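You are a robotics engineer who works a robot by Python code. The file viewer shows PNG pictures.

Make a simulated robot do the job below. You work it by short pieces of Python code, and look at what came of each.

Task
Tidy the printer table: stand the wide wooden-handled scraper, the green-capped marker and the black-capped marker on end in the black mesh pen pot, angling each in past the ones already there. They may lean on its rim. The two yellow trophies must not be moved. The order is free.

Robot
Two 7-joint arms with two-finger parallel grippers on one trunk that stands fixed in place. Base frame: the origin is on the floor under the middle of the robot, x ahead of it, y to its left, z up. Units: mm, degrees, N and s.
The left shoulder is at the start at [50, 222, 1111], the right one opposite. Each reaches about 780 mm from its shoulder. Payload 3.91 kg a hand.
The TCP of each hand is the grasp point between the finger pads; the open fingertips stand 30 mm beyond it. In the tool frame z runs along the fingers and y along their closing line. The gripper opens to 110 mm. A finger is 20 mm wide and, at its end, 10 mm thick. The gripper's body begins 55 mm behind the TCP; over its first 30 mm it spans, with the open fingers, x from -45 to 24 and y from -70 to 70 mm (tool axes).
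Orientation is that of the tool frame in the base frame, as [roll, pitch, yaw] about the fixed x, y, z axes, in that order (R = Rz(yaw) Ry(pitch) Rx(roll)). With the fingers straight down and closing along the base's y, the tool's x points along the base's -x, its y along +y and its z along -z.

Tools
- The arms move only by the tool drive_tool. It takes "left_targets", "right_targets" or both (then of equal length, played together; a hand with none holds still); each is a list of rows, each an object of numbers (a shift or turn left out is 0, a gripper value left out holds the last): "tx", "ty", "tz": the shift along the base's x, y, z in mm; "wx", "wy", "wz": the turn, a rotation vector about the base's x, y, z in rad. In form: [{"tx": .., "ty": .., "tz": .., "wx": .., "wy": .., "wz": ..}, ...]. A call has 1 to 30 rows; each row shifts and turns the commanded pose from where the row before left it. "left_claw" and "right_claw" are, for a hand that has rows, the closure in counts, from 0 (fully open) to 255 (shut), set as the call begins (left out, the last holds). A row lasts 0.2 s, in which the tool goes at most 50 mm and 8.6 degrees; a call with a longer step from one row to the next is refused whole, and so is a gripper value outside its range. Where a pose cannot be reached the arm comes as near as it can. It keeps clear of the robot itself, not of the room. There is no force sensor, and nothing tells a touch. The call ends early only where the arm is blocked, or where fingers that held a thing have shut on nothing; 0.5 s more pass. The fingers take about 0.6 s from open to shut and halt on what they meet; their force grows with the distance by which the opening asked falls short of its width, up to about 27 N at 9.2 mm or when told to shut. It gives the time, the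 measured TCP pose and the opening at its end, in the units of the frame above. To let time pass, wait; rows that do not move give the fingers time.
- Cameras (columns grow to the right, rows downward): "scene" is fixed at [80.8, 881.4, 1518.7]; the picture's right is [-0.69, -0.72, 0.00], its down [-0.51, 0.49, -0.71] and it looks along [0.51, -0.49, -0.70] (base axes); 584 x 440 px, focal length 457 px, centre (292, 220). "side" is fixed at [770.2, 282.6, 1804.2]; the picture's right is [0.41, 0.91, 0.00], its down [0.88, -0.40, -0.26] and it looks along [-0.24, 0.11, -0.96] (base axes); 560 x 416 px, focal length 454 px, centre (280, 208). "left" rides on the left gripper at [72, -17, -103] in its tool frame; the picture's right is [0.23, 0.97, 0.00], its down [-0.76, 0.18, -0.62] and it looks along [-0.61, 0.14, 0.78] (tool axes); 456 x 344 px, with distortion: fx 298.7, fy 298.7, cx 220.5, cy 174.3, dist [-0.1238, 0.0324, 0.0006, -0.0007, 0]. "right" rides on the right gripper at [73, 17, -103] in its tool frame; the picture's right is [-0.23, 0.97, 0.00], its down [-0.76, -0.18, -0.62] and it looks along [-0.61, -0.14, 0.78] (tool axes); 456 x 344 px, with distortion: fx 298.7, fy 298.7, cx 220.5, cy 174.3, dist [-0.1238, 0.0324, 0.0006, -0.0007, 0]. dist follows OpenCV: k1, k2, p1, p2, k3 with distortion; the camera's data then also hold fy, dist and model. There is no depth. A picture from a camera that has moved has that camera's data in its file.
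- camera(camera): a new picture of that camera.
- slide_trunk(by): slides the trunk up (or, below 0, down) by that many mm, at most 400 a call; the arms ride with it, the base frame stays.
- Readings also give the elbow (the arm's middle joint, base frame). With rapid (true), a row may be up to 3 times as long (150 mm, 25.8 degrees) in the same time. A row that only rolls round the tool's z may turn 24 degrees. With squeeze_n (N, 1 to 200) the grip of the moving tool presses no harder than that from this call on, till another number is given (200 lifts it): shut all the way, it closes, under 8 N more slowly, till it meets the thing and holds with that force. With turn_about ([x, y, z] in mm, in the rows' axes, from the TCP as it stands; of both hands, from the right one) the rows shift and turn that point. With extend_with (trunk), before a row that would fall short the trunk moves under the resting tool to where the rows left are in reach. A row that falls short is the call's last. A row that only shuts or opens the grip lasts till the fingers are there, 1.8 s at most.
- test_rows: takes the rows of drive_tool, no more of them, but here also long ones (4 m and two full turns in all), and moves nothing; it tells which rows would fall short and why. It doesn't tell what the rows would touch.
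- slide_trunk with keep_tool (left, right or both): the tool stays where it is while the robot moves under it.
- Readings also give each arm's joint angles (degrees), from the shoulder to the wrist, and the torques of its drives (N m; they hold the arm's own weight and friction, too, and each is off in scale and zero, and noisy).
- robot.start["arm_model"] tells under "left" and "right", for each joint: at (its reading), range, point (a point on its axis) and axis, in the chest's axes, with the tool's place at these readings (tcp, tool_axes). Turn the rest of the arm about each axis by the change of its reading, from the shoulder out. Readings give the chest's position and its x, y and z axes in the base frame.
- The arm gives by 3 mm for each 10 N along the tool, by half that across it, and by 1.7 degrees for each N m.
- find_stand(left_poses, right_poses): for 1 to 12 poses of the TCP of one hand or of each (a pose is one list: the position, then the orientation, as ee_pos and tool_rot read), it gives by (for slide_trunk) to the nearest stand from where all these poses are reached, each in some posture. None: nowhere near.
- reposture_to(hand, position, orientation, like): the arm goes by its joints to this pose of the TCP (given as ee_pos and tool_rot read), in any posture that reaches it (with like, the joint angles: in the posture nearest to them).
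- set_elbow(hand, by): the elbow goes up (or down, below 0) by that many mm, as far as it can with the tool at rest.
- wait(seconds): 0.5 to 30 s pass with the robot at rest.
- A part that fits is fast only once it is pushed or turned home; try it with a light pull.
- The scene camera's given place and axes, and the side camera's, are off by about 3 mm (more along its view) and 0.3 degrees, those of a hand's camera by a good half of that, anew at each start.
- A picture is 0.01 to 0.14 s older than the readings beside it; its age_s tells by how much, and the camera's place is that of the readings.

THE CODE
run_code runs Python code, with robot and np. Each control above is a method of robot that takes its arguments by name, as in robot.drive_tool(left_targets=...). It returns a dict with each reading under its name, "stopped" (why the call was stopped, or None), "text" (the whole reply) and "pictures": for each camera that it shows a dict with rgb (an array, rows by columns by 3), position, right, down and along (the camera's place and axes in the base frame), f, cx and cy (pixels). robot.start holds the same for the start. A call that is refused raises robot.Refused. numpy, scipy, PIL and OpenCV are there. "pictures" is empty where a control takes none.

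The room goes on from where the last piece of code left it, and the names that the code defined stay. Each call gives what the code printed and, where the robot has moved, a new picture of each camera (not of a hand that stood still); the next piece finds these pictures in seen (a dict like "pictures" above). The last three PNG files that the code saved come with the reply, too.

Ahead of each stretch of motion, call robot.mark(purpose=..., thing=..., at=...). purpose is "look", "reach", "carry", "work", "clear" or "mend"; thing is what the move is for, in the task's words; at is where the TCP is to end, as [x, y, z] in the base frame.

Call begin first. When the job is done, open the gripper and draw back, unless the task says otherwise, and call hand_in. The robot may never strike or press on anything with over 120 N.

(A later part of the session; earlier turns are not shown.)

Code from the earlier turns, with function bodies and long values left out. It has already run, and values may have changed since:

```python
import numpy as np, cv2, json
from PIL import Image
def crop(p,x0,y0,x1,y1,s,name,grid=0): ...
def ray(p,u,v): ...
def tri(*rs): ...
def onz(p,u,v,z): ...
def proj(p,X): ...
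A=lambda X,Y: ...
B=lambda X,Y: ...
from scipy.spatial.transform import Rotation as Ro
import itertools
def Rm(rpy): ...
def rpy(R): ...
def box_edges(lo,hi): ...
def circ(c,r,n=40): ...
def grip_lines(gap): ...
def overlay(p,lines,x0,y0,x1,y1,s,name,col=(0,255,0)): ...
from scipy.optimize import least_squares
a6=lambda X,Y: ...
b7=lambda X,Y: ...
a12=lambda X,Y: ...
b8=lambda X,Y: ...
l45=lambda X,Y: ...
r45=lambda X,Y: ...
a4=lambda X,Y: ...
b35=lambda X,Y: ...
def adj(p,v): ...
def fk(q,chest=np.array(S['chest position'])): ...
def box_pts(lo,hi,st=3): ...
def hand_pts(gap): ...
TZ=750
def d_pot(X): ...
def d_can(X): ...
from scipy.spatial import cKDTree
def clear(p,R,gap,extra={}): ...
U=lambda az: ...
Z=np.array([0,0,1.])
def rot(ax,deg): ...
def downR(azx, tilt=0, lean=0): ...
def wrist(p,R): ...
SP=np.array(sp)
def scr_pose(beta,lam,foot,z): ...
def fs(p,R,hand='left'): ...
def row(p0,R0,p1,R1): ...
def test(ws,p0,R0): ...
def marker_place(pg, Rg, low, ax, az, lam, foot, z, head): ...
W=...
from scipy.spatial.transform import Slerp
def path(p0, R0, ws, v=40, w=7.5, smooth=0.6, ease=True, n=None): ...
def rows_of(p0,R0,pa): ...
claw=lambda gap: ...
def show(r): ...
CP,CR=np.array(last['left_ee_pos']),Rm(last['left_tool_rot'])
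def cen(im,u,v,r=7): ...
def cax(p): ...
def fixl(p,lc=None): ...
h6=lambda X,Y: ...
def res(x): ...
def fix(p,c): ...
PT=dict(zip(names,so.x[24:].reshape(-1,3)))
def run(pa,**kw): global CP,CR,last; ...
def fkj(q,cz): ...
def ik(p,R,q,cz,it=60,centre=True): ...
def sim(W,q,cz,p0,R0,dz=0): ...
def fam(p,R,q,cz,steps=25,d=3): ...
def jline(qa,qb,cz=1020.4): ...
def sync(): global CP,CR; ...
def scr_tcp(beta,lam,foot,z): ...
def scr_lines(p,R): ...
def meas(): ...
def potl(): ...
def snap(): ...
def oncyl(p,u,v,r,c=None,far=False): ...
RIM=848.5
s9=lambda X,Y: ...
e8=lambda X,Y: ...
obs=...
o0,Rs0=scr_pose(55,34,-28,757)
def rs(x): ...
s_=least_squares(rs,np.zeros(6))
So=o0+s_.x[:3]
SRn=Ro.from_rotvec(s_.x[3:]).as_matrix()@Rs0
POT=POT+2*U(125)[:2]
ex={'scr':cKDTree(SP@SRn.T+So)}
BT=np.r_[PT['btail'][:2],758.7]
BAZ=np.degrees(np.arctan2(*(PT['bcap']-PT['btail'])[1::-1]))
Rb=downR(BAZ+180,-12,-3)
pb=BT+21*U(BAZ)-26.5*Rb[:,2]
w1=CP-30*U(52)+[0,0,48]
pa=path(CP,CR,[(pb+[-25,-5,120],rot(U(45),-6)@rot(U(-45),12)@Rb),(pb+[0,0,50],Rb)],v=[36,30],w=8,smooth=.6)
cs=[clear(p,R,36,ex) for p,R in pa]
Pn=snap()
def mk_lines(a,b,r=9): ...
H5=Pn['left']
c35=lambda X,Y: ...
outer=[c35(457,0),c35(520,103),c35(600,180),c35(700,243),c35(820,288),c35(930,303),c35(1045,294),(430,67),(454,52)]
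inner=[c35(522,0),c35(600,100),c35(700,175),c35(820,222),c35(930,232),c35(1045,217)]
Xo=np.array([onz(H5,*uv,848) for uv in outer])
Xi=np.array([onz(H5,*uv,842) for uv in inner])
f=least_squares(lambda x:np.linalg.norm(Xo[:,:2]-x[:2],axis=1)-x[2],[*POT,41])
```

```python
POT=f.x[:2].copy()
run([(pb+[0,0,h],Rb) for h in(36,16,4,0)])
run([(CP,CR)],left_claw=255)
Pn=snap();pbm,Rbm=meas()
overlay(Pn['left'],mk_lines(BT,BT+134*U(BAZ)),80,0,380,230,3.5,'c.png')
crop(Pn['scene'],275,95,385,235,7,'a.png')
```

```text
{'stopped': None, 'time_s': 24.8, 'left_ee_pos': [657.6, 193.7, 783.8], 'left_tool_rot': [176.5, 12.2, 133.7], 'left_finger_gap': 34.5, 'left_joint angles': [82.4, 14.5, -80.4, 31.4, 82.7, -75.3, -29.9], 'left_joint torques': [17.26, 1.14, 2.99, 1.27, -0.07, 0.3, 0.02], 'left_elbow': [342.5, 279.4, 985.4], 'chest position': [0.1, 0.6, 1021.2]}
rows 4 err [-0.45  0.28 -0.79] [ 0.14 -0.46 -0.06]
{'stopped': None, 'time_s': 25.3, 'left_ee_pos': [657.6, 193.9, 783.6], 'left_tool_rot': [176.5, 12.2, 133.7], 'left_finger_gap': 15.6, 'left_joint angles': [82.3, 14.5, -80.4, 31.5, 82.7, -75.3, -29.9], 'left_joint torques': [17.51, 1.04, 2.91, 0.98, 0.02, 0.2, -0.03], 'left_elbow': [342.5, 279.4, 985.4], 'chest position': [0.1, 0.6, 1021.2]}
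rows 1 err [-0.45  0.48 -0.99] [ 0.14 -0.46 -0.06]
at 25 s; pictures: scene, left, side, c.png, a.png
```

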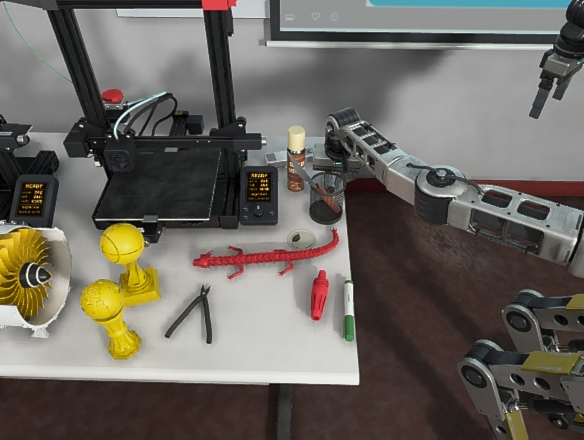

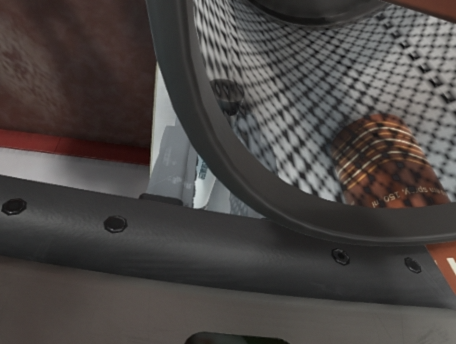

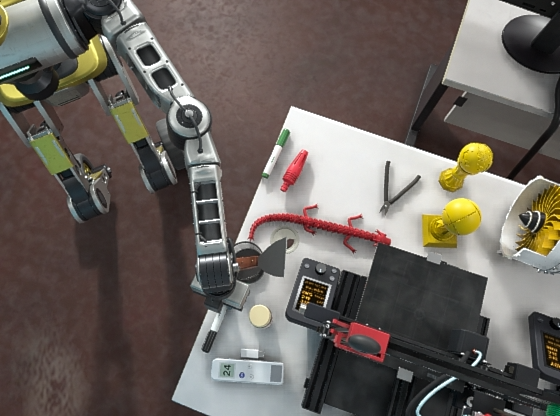

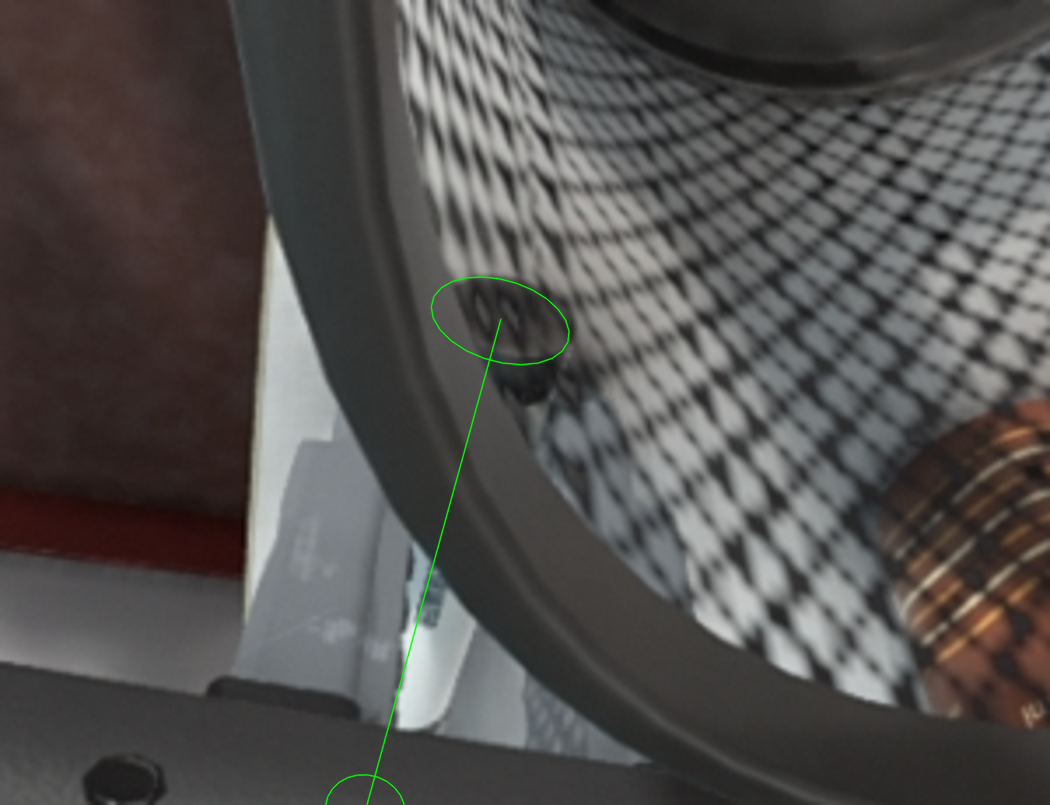

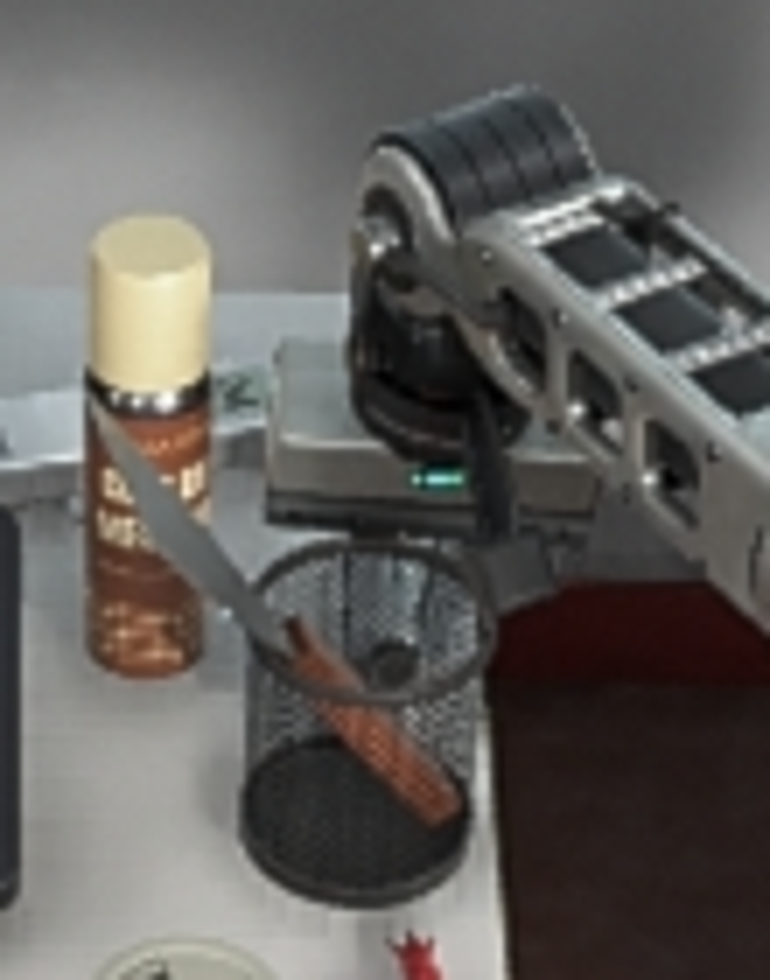

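```python
def d_pot(X):
    r=np.linalg.norm(X[:,:2]-POT,axis=1);a=abs(r-39.9)-1.4;b=X[:,2]-RIM
    return np.where((a<0)&(b<0),np.maximum(a,b),np.hypot(np.maximum(a,0),np.maximum(b,0)))
def mk_pts(low,ax,L=135,cap=(0,48),clip=None):
    u=np.cross(ax,[.3,.1,1]);u/=np.linalg.norm(u);v=np.cross(ax,u);t=np.linspace(0,2*np.pi,24)[:,None];out=[]
    for s in np.linspace(0,L,46):
        c=cap[0]<=s<=cap[1];out.append(low+s*ax+(9.5 if c else 8.6)*(np.cos(t)*u+np.sin(t)*v))
        if c and clip is not None:out.append([low+s*ax+12*np.array(clip)])
    return np.concatenate(out)
a_t=Rb.T@(-U(BAZ));tail_t=Rbm.T@(BT-pbm);tail_t[1]=0;low_t=tail_t-135*a_t;print(a_t,tail_t,low_t)
MP=mk_pts(low_t,a_t,clip=[0,-1,0])
SA=61.6
def uv(u,v,z):return np.r_[POT,z]+u*U(SA)+v*U(SA+90)
def place(foot,top,head):
    a=(top-foot)/np.linalg.norm(top-foot)
    def fr(a,h):
        b=h-a*(h@a);b/=np.linalg.norm(b);return np.c_[a,b,np.cross(a,b)]
    R=fr(a,U(head))@fr(a_t,Z).T
    return foot-R@low_t,R,a
def mclear(p,R):
    X=MP@R.T+p;return dict(pot=d_pot(X).min().round(1),can=d_can(X).min().round(0),tab=(X[:,2].min()-TZ).round(0),**{k:t.query(X)[0].min().round(1) for k,t in ex.items()})
out=[]
for fu,fv,tu,tv in itertools.product((6,9,12),(-22,-23,-24,-25),(-10,-13,-16),(-22,-23,-24,-25,-26)):
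    p,R,a=place(uv(fu,fv,757),uv(tu,tv,848),25)
    cs=[mclear(p+s*a,R) for s in(0,20,40)]
    out.append((min(min(c['pot'],c['scr']) for c in cs),round(np.degrees(np.arccos(a[2])),1),fu,fv,tu,tv))
for L in(10,13,15):print(sorted([o for o in out if o[1]>=L])[-2:])
pbi,Rbi,ab=place(uv(9,-24.5,757),uv(-13,-24.5,848),25)
print(clear(pbi,Rbi,30,ex))
ppre=pbi+112*ab
pa=path(CP,CR,[(CP+[-6,-6,55],CR),(ppre+[5,-8,12],Rbi),(ppre,Rbi)],v=[28,36,20],w=7.8,smooth=.6)
for p,R in pa:
    c=clear(p,R,16,ex);print(p.round(0),wrist(p,R).round(0),{k:min(v[k] for v in c.values()) for k in('pot','can','tab','scr')},{k:float(v) for k,v in mclear(p,R).items()})
print(test(pa+[(pbi,Rbi)]+W[11:],CP,CR))
```

```text
[ 0.98  0.   -0.21] [19.77  0.   21.23] [-112.28   -0.     49.3 ]
[(np.float64(3.1), np.float64(10.0), 6, -25, -10, -23), (np.float64(3.3), np.float64(10.0), 6, -25, -10, -24)]
[(np.float64(2.5), np.float64(15.5), 9, -25, -16, -22), (np.float64(2.6), np.float64(13.6), 12, -23, -10, -25)]
[(np.float64(2.2), np.float64(17.1), 12, -24, -16, -22), (np.float64(2.5), np.float64(15.5), 9, -25, -16, -22)]
{'body': {'pot': 39.5, 'can': 160.5, 'tab': 73.4, 'scr': 79.0}, 'cam': {'pot': 112.1, 'can': 205.1, 'tab': 145.2, 'scr': 162.5}, 'wrist': {'pot': 86.5, 'can': 207.5, 'tab': 72.3, 'scr': 119.8}, 'fing': {'pot': 8.4, 'can': 76.3, 'tab': 102.7, 'scr': 27.3}}
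[657. 192. 798.] [622. 213. 984.] {'pot': 14.7, 'can': 19.9, 'tab': 15.9, 'scr': 45.7} {'pot': 35.8, 'can': 63.0, 'tab': 14.0, 'scr': 55.3}
[654. 189. 824.] [ 619.  209. 1010.] {'pot': 30.3, 'can': 24.3, 'tab': 41.9, 'scr': 52.2} {'pot': 36.1, 'can': 67.0, 'tab': 39.0, 'scr': 60.1}
[650. 188. 842.] [ 615.  199. 1029.] {'pot': 38.2, 'can': 30.0, 'tab': 59.4, 'scr': 60.2} {'pot': 34.5, 'can': 69.0, 'tab': 53.0, 'scr': 63.4}
[647. 189. 852.] [ 610.  183. 1038.] {'pot': 39.0, 'can': 36.7, 'tab': 68.4, 'scr': 71.3} {'pot': 30.6, 'can': 70.0, 'tab': 55.0, 'scr': 63.0}
[643. 189. 860.] [ 604.  167. 1045.] {'pot': 37.6, 'can': 43.6, 'tab': 76.6, 'scr': 73.4} {'pot': 26.3, 'can': 70.0, 'tab': 54.0, 'scr': 62.6}
[640. 190. 868.] [ 596.  151. 1049.] {'pot': 33.6, 'can': 52.6, 'tab': 83.7, 'scr': 72.6} {'pot': 22.1, 'can': 70.0, 'tab': 53.0, 'scr': 63.0}
[637. 191. 877.] [ 587.  136. 1051.] {'pot': 28.8, 'can': 60.1, 'tab': 91.0, 'scr': 72.3} {'pot': 18.6, 'can': 71.0, 'tab': 53.0, 'scr': 64.3}
[633. 192. 885.] [ 577.  122. 1052.] {'pot': 24.2, 'can': 60.8, 'tab': 98.8, 'scr': 72.4} {'pot': 21.2, 'can': 71.0, 'tab': 53.0, 'scr': 66.4}
[630. 193. 893.] [ 566.  109. 1051.] {'pot': 24.4, 'can': 61.7, 'tab': 107.0, 'scr': 73.2} {'pot': 29.0, 'can': 72.0, 'tab': 53.0, 'scr': 69.4}
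[626. 193. 901.] [ 554.   98. 1049.] {'pot': 29.9, 'can': 62.9, 'tab': 115.8, 'scr': 74.9} {'pot': 36.0, 'can': 72.0, 'tab': 54.0, 'scr': 73.4}
[623. 194. 910.] [ 541.   89. 1045.] {'pot': 36.7, 'can': 64.5, 'tab': 125.0, 'scr': 77.2} {'pot': 41.3, 'can': 73.0, 'tab': 55.0, 'scr': 79.4}
[619. 195. 918.] [ 528.   83. 1041.] {'pot': 42.0, 'can': 66.3, 'tab': 134.6, 'scr': 81.1} {'pot': 44.6, 'can': 74.0, 'tab': 58.0, 'scr': 84.5}
[616. 196. 926.] [ 514.   78. 1035.] {'pot': 49.2, 'can': 68.5, 'tab': 144.7, 'scr': 86.8} {'pot': 45.8, 'can': 76.0, 'tab': 62.0, 'scr': 90.3}
[612. 196. 934.] [ 500.   76. 1029.] {'pot': 58.1, 'can': 72.2, 'tab': 155.1, 'scr': 91.5} {'pot': 44.7, 'can': 78.0, 'tab': 66.0, 'scr': 92.0}
[609. 197. 943.] [ 487.   76. 1023.] {'pot': 68.0, 'can': 77.6, 'tab': 166.0, 'scr': 96.5} {'pot': 40.3, 'can': 81.0, 'tab': 72.0, 'scr': 85.0}
[606. 198. 951.] [ 473.   79. 1017.] {'pot': 78.8, 'can': 83.3, 'tab': 177.0, 'scr': 101.5} {'pot': 34.2, 'can': 82.0, 'tab': 79.0, 'scr': 76.4}
[602. 199. 959.] [ 460.   84. 1010.] {'pot': 90.0, 'can': 88.5, 'tab': 179.9, 'scr': 106.0} {'pot': 26.0, 'can': 83.0, 'tab': 87.0, 'scr': 68.9}
[599. 200. 967.] [ 448.   91. 1005.] {'pot': 101.5, 'can': 94.1, 'tab': 183.7, 'scr': 111.1} {'pot': 15.7, 'can': 81.0, 'tab': 97.0, 'scr': 62.6}
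[595. 200. 976.] [ 436.  100. 1000.] {'pot': 113.2, 'can': 100.2, 'tab': 188.4, 'scr': 116.7} {'pot': 10.2, 'can': 78.0, 'tab': 107.0, 'scr': 57.5}
[592. 201. 983.] [425. 111. 995.] {'pot': 119.8, 'can': 106.4, 'tab': 191.0, 'scr': 122.1} {'pot': 18.9, 'can': 75.0, 'tab': 117.0, 'scr': 53.4}
[587. 206. 983.] [416. 123. 988.] {'pot': 116.4, 'can': 108.4, 'tab': 187.1, 'scr': 121.3} {'pot': 19.5, 'can': 75.0, 'tab': 118.0, 'scr': 46.0}
[584. 210. 978.] [412. 129. 982.] {'pot': 111.9, 'can': 107.3, 'tab': 181.2, 'scr': 117.2} {'pot': 15.2, 'can': 77.0, 'tab': 114.0, 'scr': 40.1}
every row is in reach
at 25 s; pictures: scene, side
```

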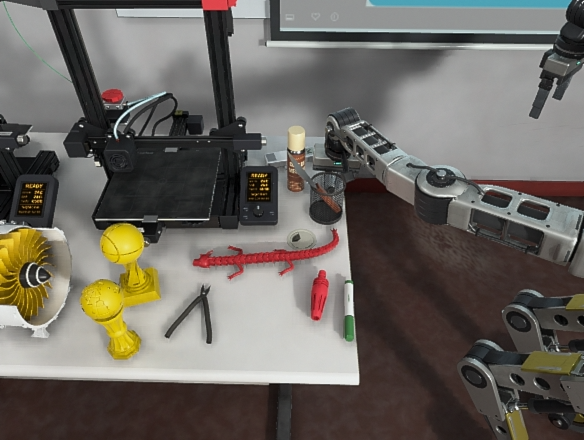

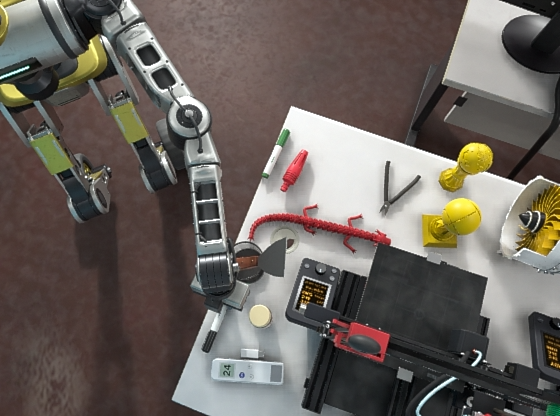

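```python
pbi,Rbi,ab=place(uv(9,-24.5,757),uv(-12,-24,848),25)
ppre=pbi+110*ab+5*U(SA)+3*U(SA+90)
Rmid=Slerp([0,1],Ro.from_matrix([CR,Rbi]))(.8).as_matrix()
pa=path(CP,CR,[(CP+[-8,-8,70],CR),(ppre+[12,-18,8],Rmid),(ppre,Rbi)],v=[30,36,20],w=8,smooth=.7)
cs=[clear(p,R,16,ex) for p,R in pa];print({k:min(v[k] for c in cs for v in c.values()) for k in('pot','can','tab','scr')})
m=[mclear(p,R)['pot'] for p,R in pa];print(np.array(m));assert min(m)>13
robot.mark(purpose='carry',thing='black-capped marker',at=[float(x) for x in pbi])
run(pa)
def look(extra=[]):
    global Pn
    Pn=snap();p,R=meas()
    L=mk_lines(R@low_t+p,R@tail_t+p)+[circ([*POT,848],41.3)]+extra
    overlay(Pn['scene'],L,275,105,385,235,7,'a.png');overlay(Pn['side'],L,190,215,290,305,9,'b.png');overlay(Pn['left'],L[1:3],80,0,380,230,3.5,'c.png')
    f=R@low_t+p-np.r_[POT,0];print('foot uvz',f@U(SA),f@U(SA+90),f[2],mclear(p,R))
look()
```

```text
{'pot': 14.9, 'can': 20.2, 'tab': 17.0, 'scr': 46.0}
[35.8 36.4 35.7 32.3 27.7 24.2 26.8 34.8 43.6 50.4 55.1 57.4 57.1 53.4
 47.8 39.1 27.1 15.7 13.5 13.3 15.4]
{'stopped': 'stopped in row 7 (left hand): the held thing left the tool; the commanded pose is now the measured one', 'time_s': 27.0, 'left_ee_pos': [636.6, 189.2, 890.0], 'left_tool_rot': [161.0, -6.3, 115.6], 'left_finger_gap': 0.2, 'left_joint angles': [95.6, 16.5, -91.5, 50.2, 74.6, -89.0, -32.1], 'left_joint torques': [17.44, 0.05, 3.86, -0.71, -0.41, 0.01, -0.07], 'left_elbow': [342.4, 287.2, 1047.3], 'chest position': [-0.6, -0.2, 1020.1]}
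Traceback (most recent call last):
  File "code33", line 9, in <module>
    run(pa)
    ~~~^^^^
  File "code16", line 9, in run
    CP,CR=np.array(last['left_ee_pos']),Rm(last['left_tool_rot']);raise RuntimeError(last['text'])
                                                                  ^^^^^^^^^^^^^^^^^^^^^^^^^^^^^^^^
RuntimeError: time_s: 27.0
left_ee_pos: [636.6, 189.2, 890.0]
left_tool_rot: [161.0, -6.3, 115.6]
left_finger_gap: 0.2
left_joint angles: [95.6, 16.5, -91.5, 50.2, 74.6, -89.0, -32.1]
left_joint torques: [17.44, 0.05, 3.86, -0.71, -0.41, 0.01, -0.07]
left_elbow: [342.4, 287.2, 1047.3]
right_ee_pos: [360.3, -201.2, 984.8]
right_tool_rot: [-180.0, 0.0, -180.0]
right_finger_gap: 110.1
right_joint angles: [110.4, 52.7, -82.7, 115.4, -68.1, 105.4, -113.5]
right_joint torques: [7.83, -0.91, 8.25, -1.91, 0.03, 0.01, -0.11]
right_elbow: [232.0, -445.4, 1091.5]
left joints allow a turn about the tool's z of: [140.0, -210.0]
trunk travel left (down, up): [-262.0, 220.0]
chest position: [-0.6, -0.2, 1020.1]
chest axes: [[1.0, 0.0, 0.0001], [0.0, 1.0, -0.0001], [-0.0001, 0.0001, 1.0]]
stopped in row 7 (left hand): the held thing left the tool; the commanded pose is now the measured one
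at 27 s; pictures: scene, left, side
```

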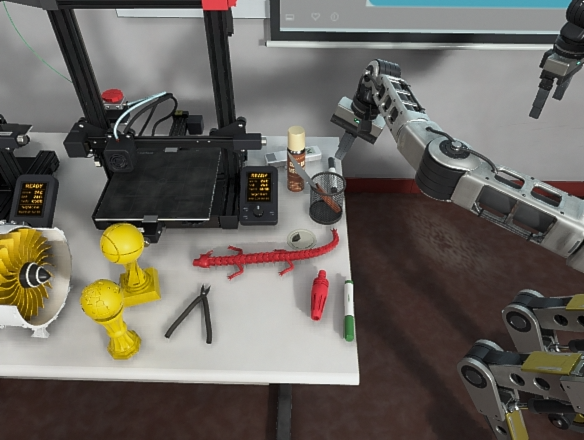

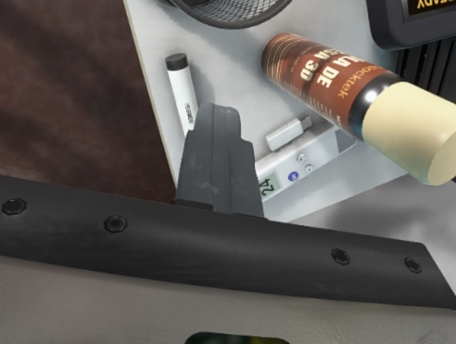

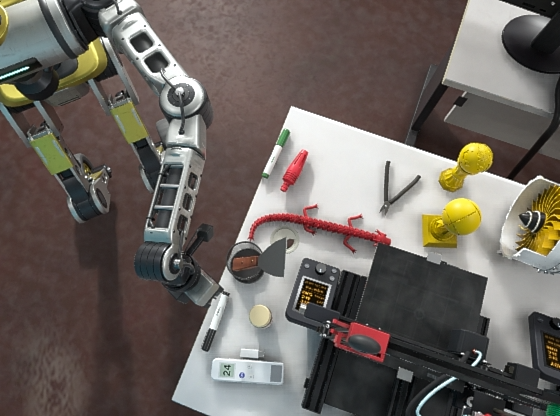

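```python
H6=Pn['left'];Pn=snap();H7=Pn['left']
crop(H7,130,30,280,170,6,'a.png',10)
crop(Pn['side'],195,280,250,360,10,'b.png',10)
crop(H5,150,15,290,200,5,'c.png',10)
```

```text
at 27 s; pictures: a.png, b.png, c.png
```

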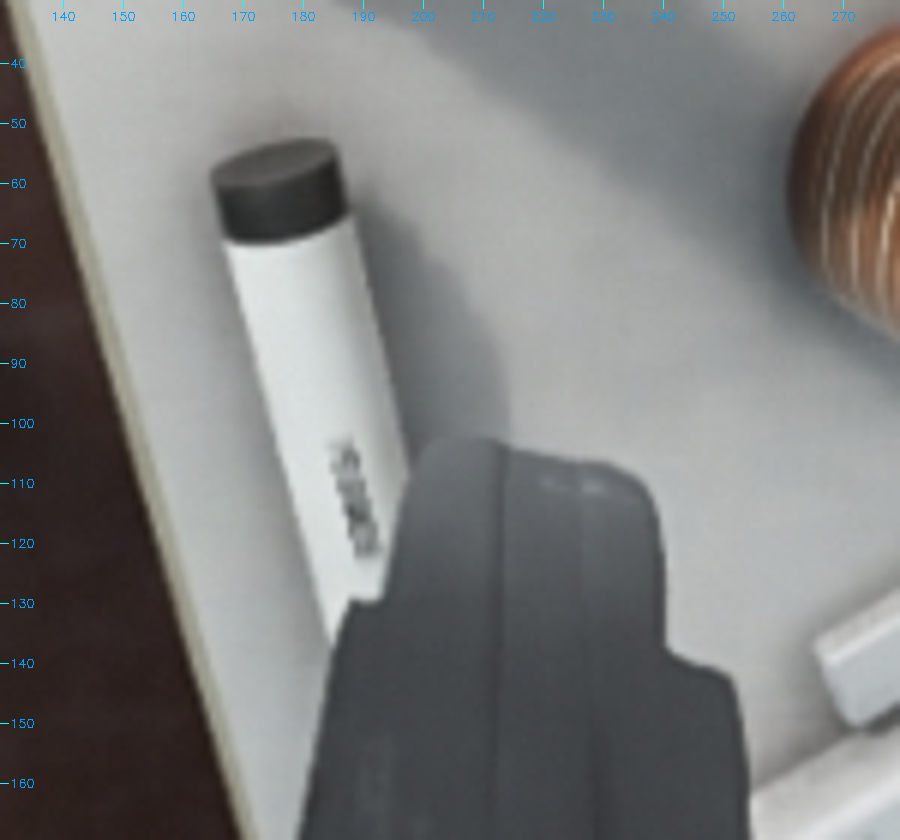

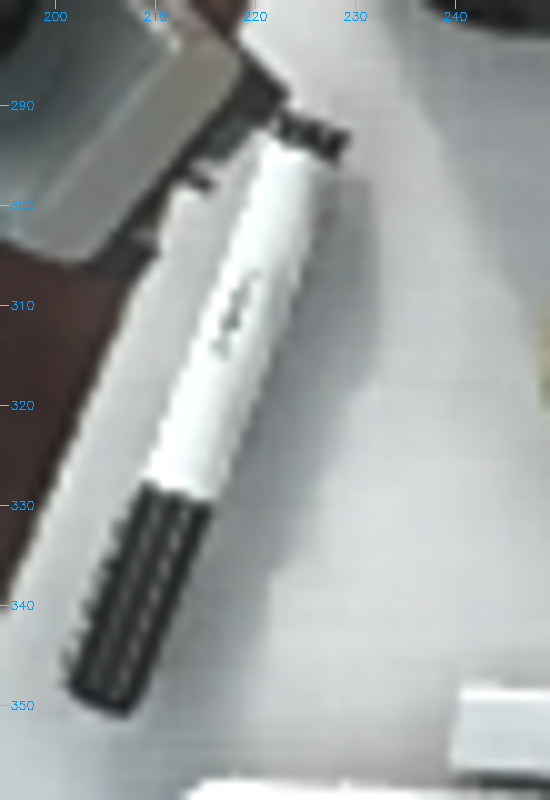

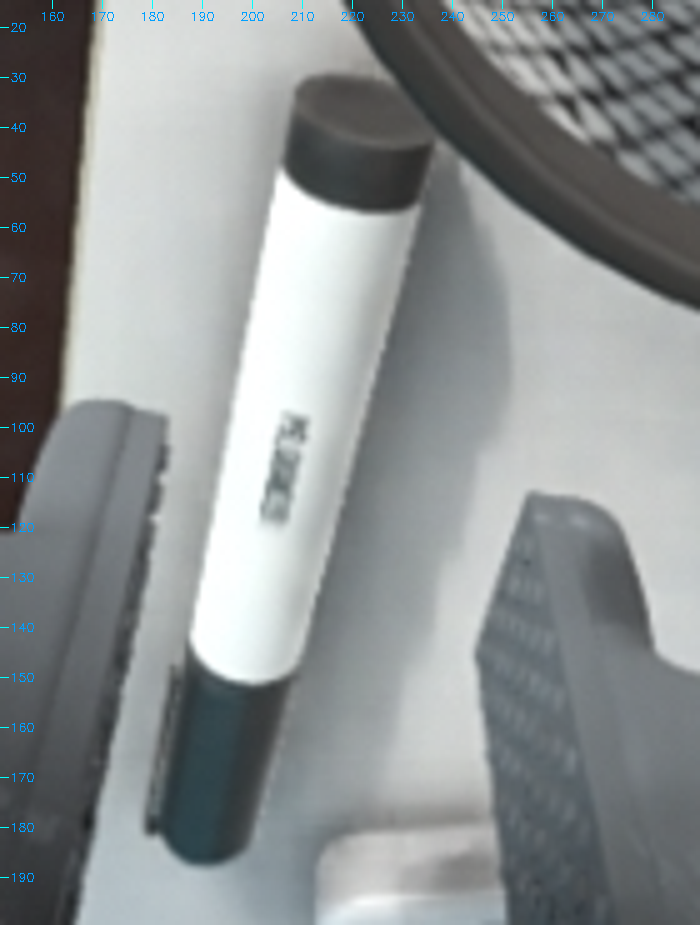

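```python
print('tail',tri(ray(H7,130+274/6,30+164/6),ray(Pn['side'],195+312/10,280+124/10)),onz(H7,130+274/6,30+164/6,757.6),onz(Pn['side'],195+312/10,280+124/10,757.6))
print('label',onz(H7,130+355/6,30+497/6,766),onz(Pn['side'],195+237/10,280+312/10,766))
capn=onz(Pn['side'],195+97/10,280+708/10,758.5);print('cap',capn)
print('old tail',onz(H5,150+364/5,15+111/5,757.6),'old label',onz(H5,150+285/5,15+468/5,766))
def width(p,uv1,uv2,z):
    m=(np.array(uv1)+uv2)/2;X=onz(p,*m,z);d=np.linalg.norm(X-p['position'])
    return 2*d*np.sin(np.arccos(ray(p,*uv1)[1]@ray(p,*uv2)[1])/2),X
print(width(H5,(150+256/5,15+285/5),(150+392/5,15+315/5),757.7),width(H7,(130+243/6,30+320/6),(130+371/6,30+290/6),757.7))
BT=onz(H7,130+274/6,30+164/6,757.6);BAZ=np.degrees(np.arctan2(*(capn-BT)[1::-1]));print(BT,BAZ)
TZ=749
sync()
for tilt,lean,s in[(10,1.5,22),(9,2,22),(8,2,22),(8,2,25)]:
    R=downR(BAZ+180,-tilt,-lean);p=BT+s*U(BAZ)-24*R[:,2];c=clear(p,R,28,ex)
    print(tilt,lean,s,p,np.linalg.norm(wrist(p,R)-[50,222,1020]).round(1),{k:min(v[k] for v in c.values()) for k in('pot','can','tab','scr')},test([(p+[0,0,50],R),(p,R)],CP,CR))
```

```text
tail (array([642.6, 201.9, 760.6]), [0.1, 0.1]) [643.59 201.62 757.6 ] [642.23 201.77 757.6 ]
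label [675.24 169.98 766.  ] [674.51 171.27 766.  ]
cap [739.67 110.12 758.5 ]
old tail [648.83 204.51 757.6 ] old label [680.63 171.8  766.  ]
(np.float64(17.22970978931183), array([666.89, 187.04, 757.7 ])) (np.float64(17.668464241970035), array([657.6 , 188.19, 757.7 ]))
[643.59 201.62 757.6 ] -43.60049803118512
10 1.5 22 [656.08 188.87 781.23] 581.3 {'pot': 12.1, 'can': 20.6, 'tab': 0.3, 'scr': 46.7} every row is in reach
9 2 22 [656.23 188.43 781.29] 582.7 {'pot': 13.7, 'can': 21.3, 'tab': 0.3, 'scr': 49.2} every row is in reach
8 2 22 [656.53 188.15 781.35] 585.4 {'pot': 15.5, 'can': 21.3, 'tab': 0.4, 'scr': 51.1} every row is in reach
8 2 25 [658.7  186.08 781.35] 587.6 {'pot': 15.5, 'can': 21.3, 'tab': 0.4, 'scr': 53.7} every row is in reach
at 27 s; pictures: scene, side
```

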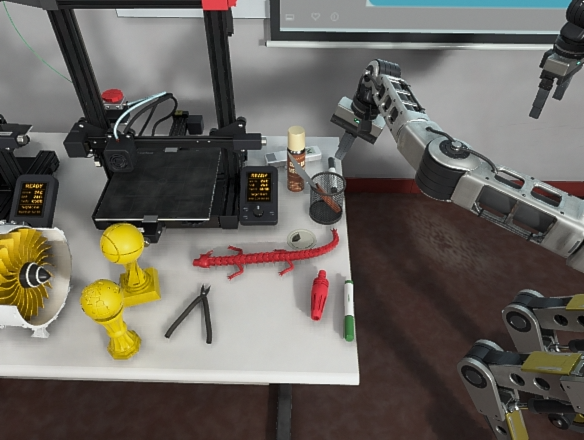

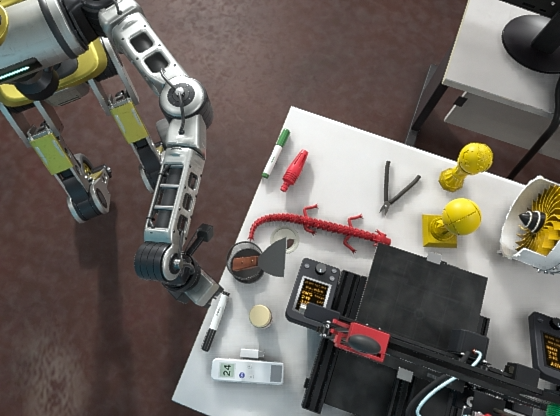

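```python
Rb=downR(BAZ+180,-10,-1.5);pb=BT+22*U(BAZ)-24*Rb[:,2]
robot.mark(purpose='mend',thing='black-capped marker',at=[float(x) for x in pb])
pa=path(CP,CR,[(pb+[0,0,55],Rb),(pb+[0,0,6],Rb)],v=[30,20],smooth=.5)
cs=[clear(p,R,31,ex) for p,R in pa];print({k:min(v[k] for c in cs for v in c.values()) for k in('pot','can','tab','scr')})
run(pa,left_claw=claw(31))
def tq(n=6):
    return np.mean([robot.camera(camera='left')['left_joint torques'] for _ in range(n)],0)
try:print(tq())
except Exception as e:print(e)
run([(pb+[0,0,2.5],Rb),(pb,Rb)])
try:print(tq())
except Exception as e:print(e)
Pn=snap();p,R=meas()
overlay(Pn['left'],mk_lines(BT,BT+134*U(BAZ),8.7)+[l@R.T+p for l in grip_lines(31)[:24]],80,0,380,230,3.5,'c.png')
```

```text
{'pot': 15.8, 'can': 20.6, 'tab': 6.3, 'scr': 47.5}
{'stopped': None, 'time_s': 29.1, 'left_ee_pos': [655.3, 189.3, 786.4], 'left_tool_rot': [178.3, 10.0, 136.1], 'left_finger_gap': 31.1, 'left_joint angles': [83.3, 11.0, -80.0, 25.6, 82.9, -78.2, -29.9], 'left_joint torques': [17.7, 0.62, 2.52, 1.31, 0.04, 0.18, -0.05], 'left_elbow': [343.9, 260.0, 986.5], 'chest position': [-0.4, -0.3, 1020.1]}
rows 8 err [-0.78  0.43 -0.83] [ 0.12 -0.12 -0.  ]
'left_joint torques'
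{'stopped': None, 'time_s': 29.6, 'left_ee_pos': [656.0, 187.6, 781.2], 'left_tool_rot': [178.3, 10.0, 136.0], 'left_finger_gap': 31.0, 'left_joint angles': [82.8, 10.6, -79.9, 25.0, 82.8, -77.7, -30.3], 'left_joint torques': [15.88, 0.58, 2.41, 1.3, 0.02, 0.26, 0.0], 'left_elbow': [344.8, 260.0, 986.8], 'chest position': [-0.6, -0.3, 1020.2]}
rows 2 err [-0.08 -1.27 -0.03] [ 0.12 -0.12 -0.1 ]
'left_joint torques'
at 30 s; pictures: scene, left, side, c.png
```

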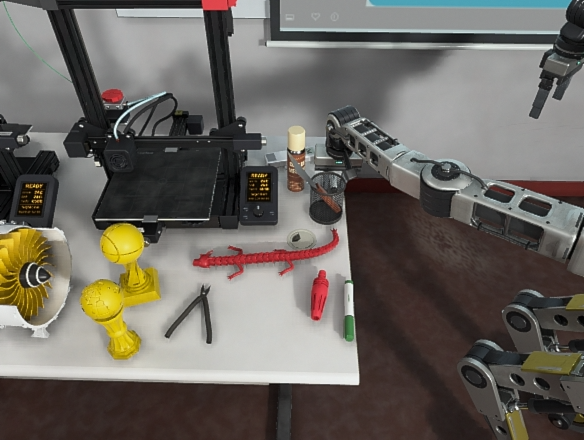

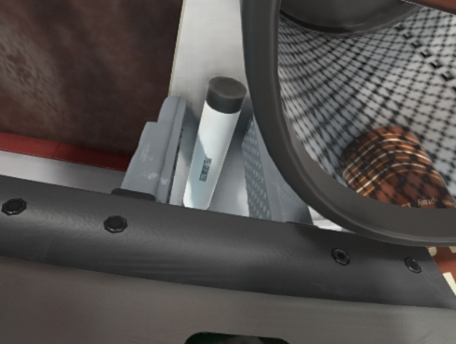

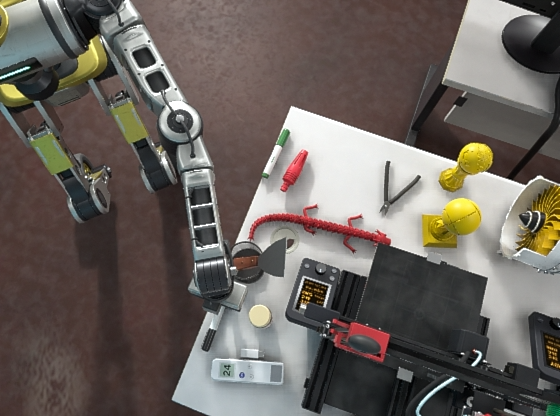

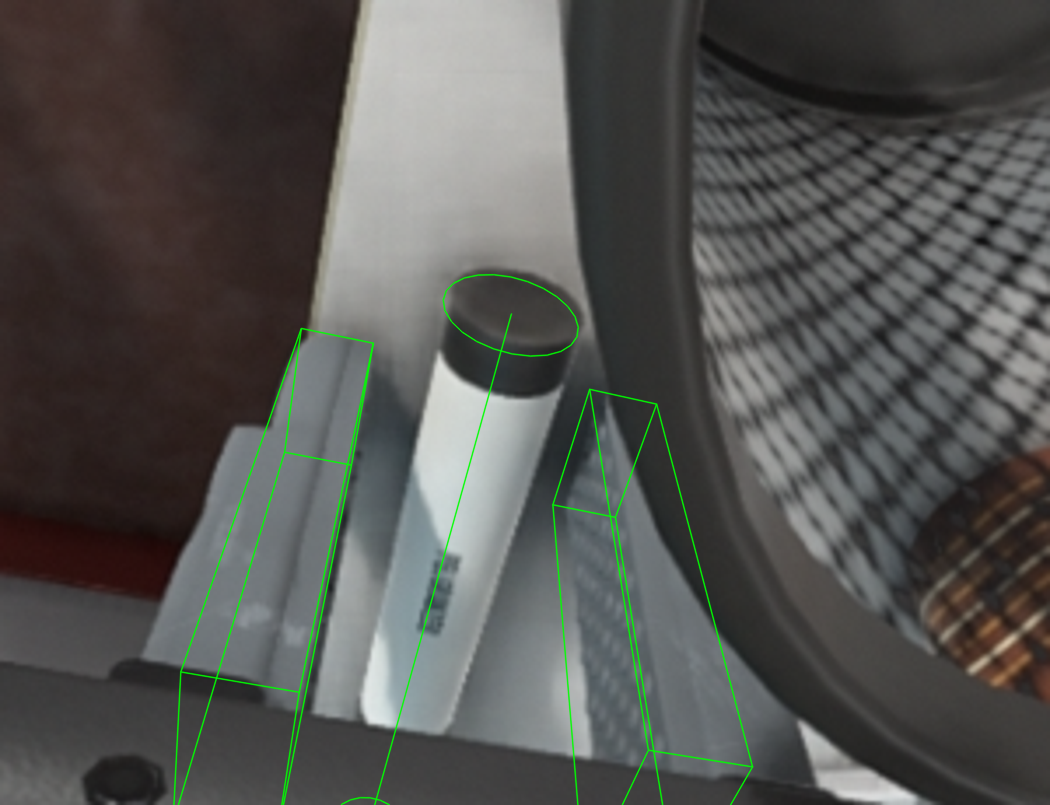

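```python
H8=Pn['left']
av=np.mean([robot.camera(camera='left')['pictures']['left']['rgb'].astype(float) for _ in range(3)],0)
crop(dict(rgb=np.clip((av-30)*1.7,0,255).astype(np.uint8)),150,70,270,190,8,'a.png',10)
print(width(H8,(80+427/3.5,410/3.5),(80+545/3.5,440/3.5),757.7))
print(tri(ray(H7,130+274/6,30+164/6),ray(H8,80+515/3.5,308/3.5)),tri(ray(H7,130+355/6,30+497/6),ray(H8,80+440/3.5,595/3.5)))
```

```text
(np.float64(16.683818798627854), array([657.28, 189.75, 757.7 ]))
(array([644.6, 201.5, 754.9]), [0.2, 0.2]) (array([675.7, 170.2, 765.8]), [0.5, 0.5])
at 30 s; pictures: a.png
```

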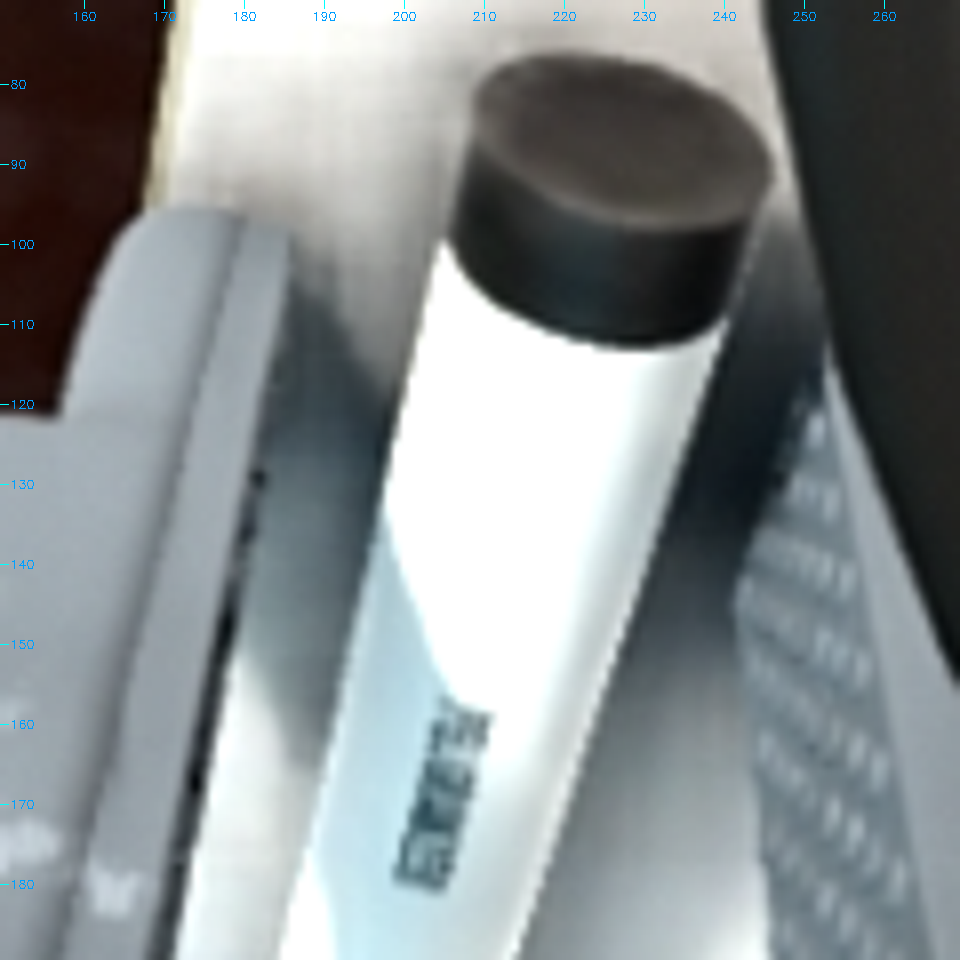

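```python
run([(CP+[0,0,-0.5]+0.6*U(BAZ+90),CR)],left_claw=255)
Pn=snap();p,R=meas();pbm,Rbm=p,R
H9=Pn['left']
crop(H9,150,60,280,220,6,'a.png',10)
```

```text
{'stopped': None, 'time_s': 30.2, 'left_ee_pos': [656.2, 187.3, 780.8], 'left_tool_rot': [178.5, 10.1, 136.0], 'left_finger_gap': 15.8, 'left_joint angles': [82.8, 9.8, -79.7, 23.2, 82.9, -77.6, -31.4], 'left_joint torques': [16.23, 0.53, 1.71, 1.0, -0.14, 0.37, -0.01], 'left_elbow': [345.6, 253.8, 988.0], 'chest position': [-0.9, -0.4, 1020.2]}
rows 1 err [-0.29 -2.    0.07] [-0.09 -0.06 -0.14]
at 30 s; pictures: scene, left, side, a.png
```

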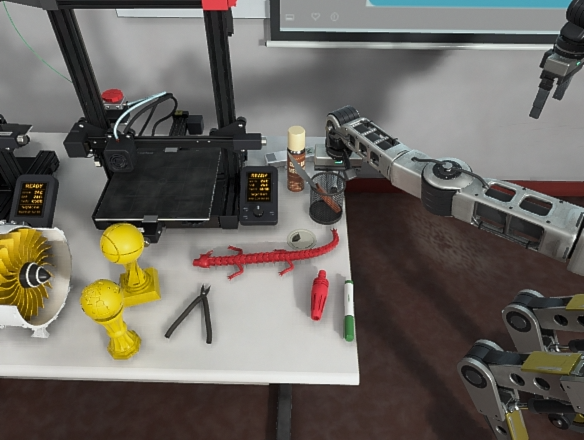

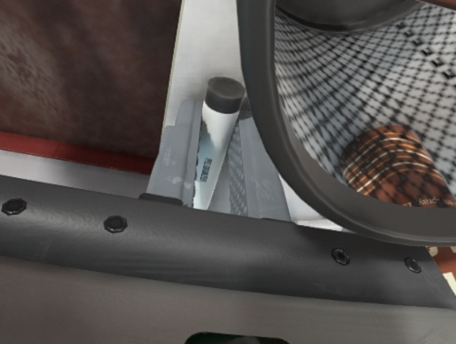

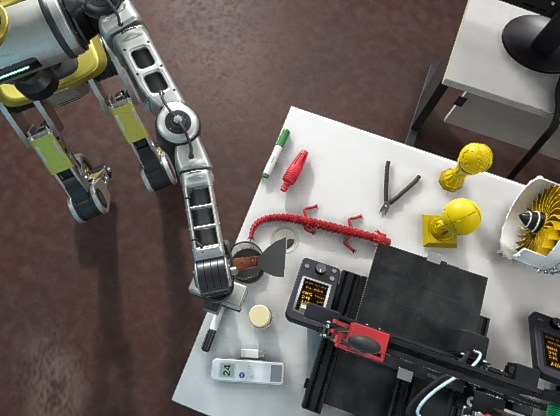

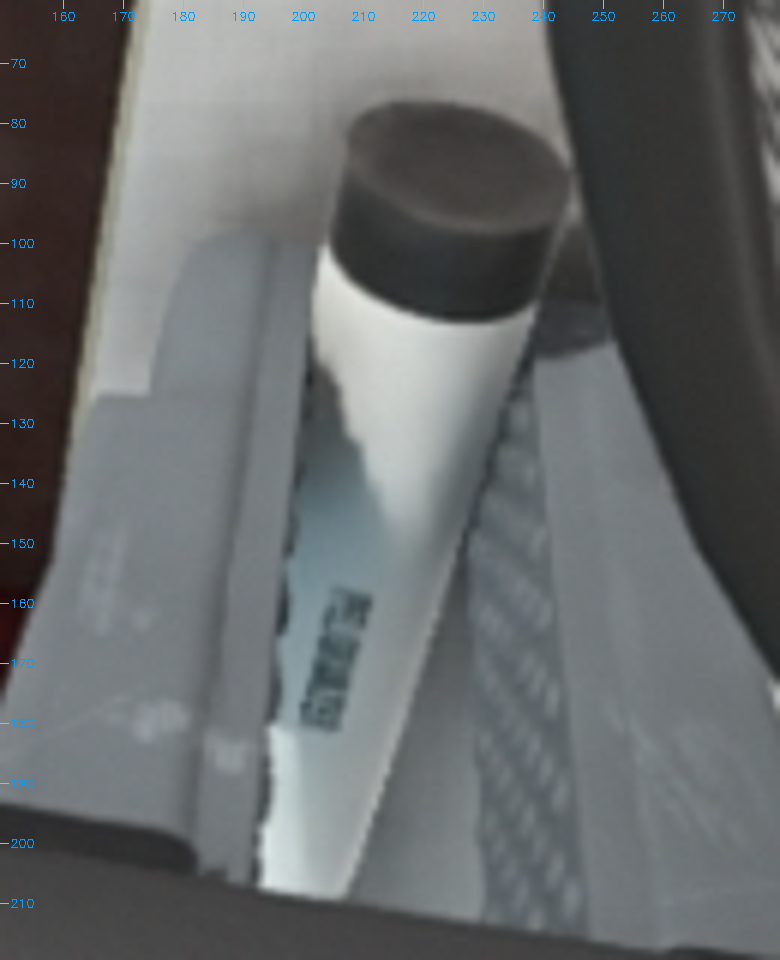

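```python
robot.mark(purpose='carry',thing='black-capped marker',at=[float(x) for x in pbi])
c0=CP.copy()
run([(c0+[-h*.1,0,h],CR) for h in(3,9,16,20)])
Pn=snap();H10=Pn['left']
a=np.concatenate([cv2.resize(h['rgb'][60:220,160:270],None,fx=5,fy=5,interpolation=cv2.INTER_CUBIC) for h in(H9,H10)],1)
Image.fromarray(a).save('a.png')
```

```text
{'stopped': None, 'time_s': 31.4, 'left_ee_pos': [655.7, 188.4, 800.1], 'left_tool_rot': [178.4, 10.0, 136.1], 'left_finger_gap': 15.8, 'left_joint angles': [84.1, 12.4, -79.4, 28.6, 82.3, -79.7, -28.4], 'left_joint torques': [18.19, 0.19, 3.13, 0.89, 0.11, 0.13, -0.08], 'left_elbow': [343.6, 266.9, 992.7], 'chest position': [-0.5, -0.3, 1020.1]}
rows 4 err [ 1.21 -0.9  -0.63] [ 0.05 -0.05 -0.02]
at 31 s; pictures: scene, left, side, a.png
```

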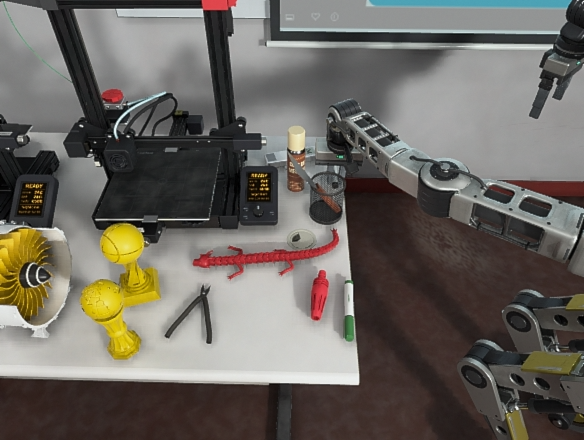

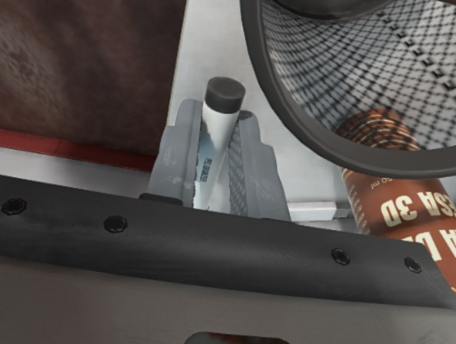

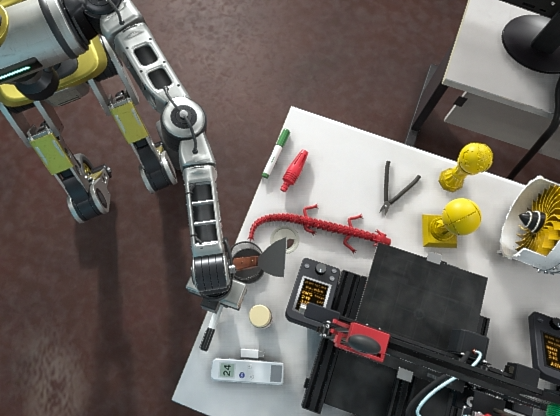

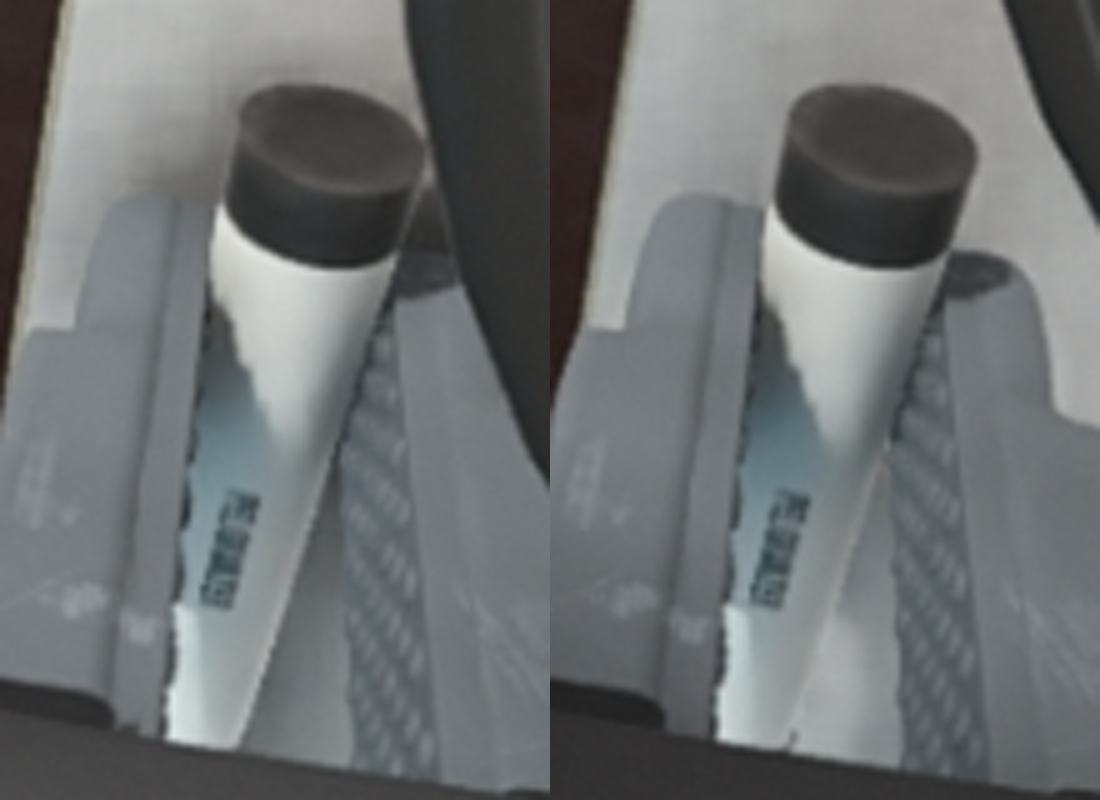

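```python
a_t=Rb.T@(-U(BAZ));tail_t=Rbm.T@(onz(H9,150+458/6,60+166/6,757.6)-pbm);print(tail_t);tail_t[1]=0;low_t=tail_t-135*a_t
MP=mk_pts(low_t,a_t,clip=[0,-1,0])
pbi,Rbi,ab=place(uv(9,-24.5,756),uv(-12,-24,848),25);print(clear(pbi,Rbi,28,ex)['fing'])
ppre=pbi+112*ab+5*U(SA)+3*U(SA+90)
Rmid=Slerp([0,1],Ro.from_matrix([CR,Rbi]))(.8).as_matrix()
pa=path(CP,CR,[(CP+[-5,-3,50],CR),(ppre+[14,-16,10],Rmid),(ppre,Rbi)],v=[22,30,20],w=7.5,smooth=.7)
cs=[clear(p,R,16,ex) for p,R in pa];print({k:min(v[k] for c in cs for v in c.values()) for k in('pot','can','tab','scr')})
m=[mclear(p,R)['pot'] for p,R in pa];print(np.array(m));assert min(m)>13
run(pa)
def look(extra=[]):
    global Pn
    Pn=snap();p,R=meas()
    L=mk_lines(R@low_t+p,R@tail_t+p)+[circ([*POT,848],41.3)]+extra
    overlay(Pn['scene'],L,275,105,385,235,7,'a.png');overlay(Pn['side'],L,190,215,290,305,9,'b.png');overlay(Pn['left'],L[1:3],80,0,380,230,3.5,'c.png')
    f=R@low_t+p-np.r_[POT,0];print('foot uvz',f@U(SA),f@U(SA+90),f[2],mclear(p,R))
look()
```

```text
[23.3   0.91 19.45]
{'pot': 4.3, 'can': 73.6, 'tab': 98.2, 'scr': 22.2}
{'pot': 21.0, 'can': 22.6, 'tab': 30.5, 'scr': 50.3}
[32.1 31.9 30.6 27.3 23.3 19.5 20.7 27.7 36.4 43.9 49.8 53.8 55.9 55.7
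 52.9 48.5 41.8 32.5 23.1 16.4 15.4 14.8 16.3]
{'stopped': None, 'time_s': 36.6, 'left_ee_pos': [587.7, 218.0, 972.6], 'left_tool_rot': [-86.2, -82.5, -68.8], 'left_finger_gap': 15.7, 'left_joint angles': [114.8, 29.6, -131.1, 107.8, 14.7, -91.2, -65.4], 'left_joint torques': [13.87, 0.4, 4.72, -1.77, -0.89, -0.44, -0.07], 'left_elbow': [296.7, 355.9, 1120.0], 'chest position': [-0.5, -0.3, 1020.2]}
rows 23 err [ 1.3  -2.12 -0.95] [-0.01 -0.03  0.03]
foot uvz -12.1528042446093 -23.09336348059439 864.2562284429893 {'pot': np.float64(14.6), 'can': np.float64(75.0), 'tab': np.float64(113.0), 'scr': np.float64(34.7)}
at 37 s; pictures: scene, left, side, a.png, b.png, c.png
```

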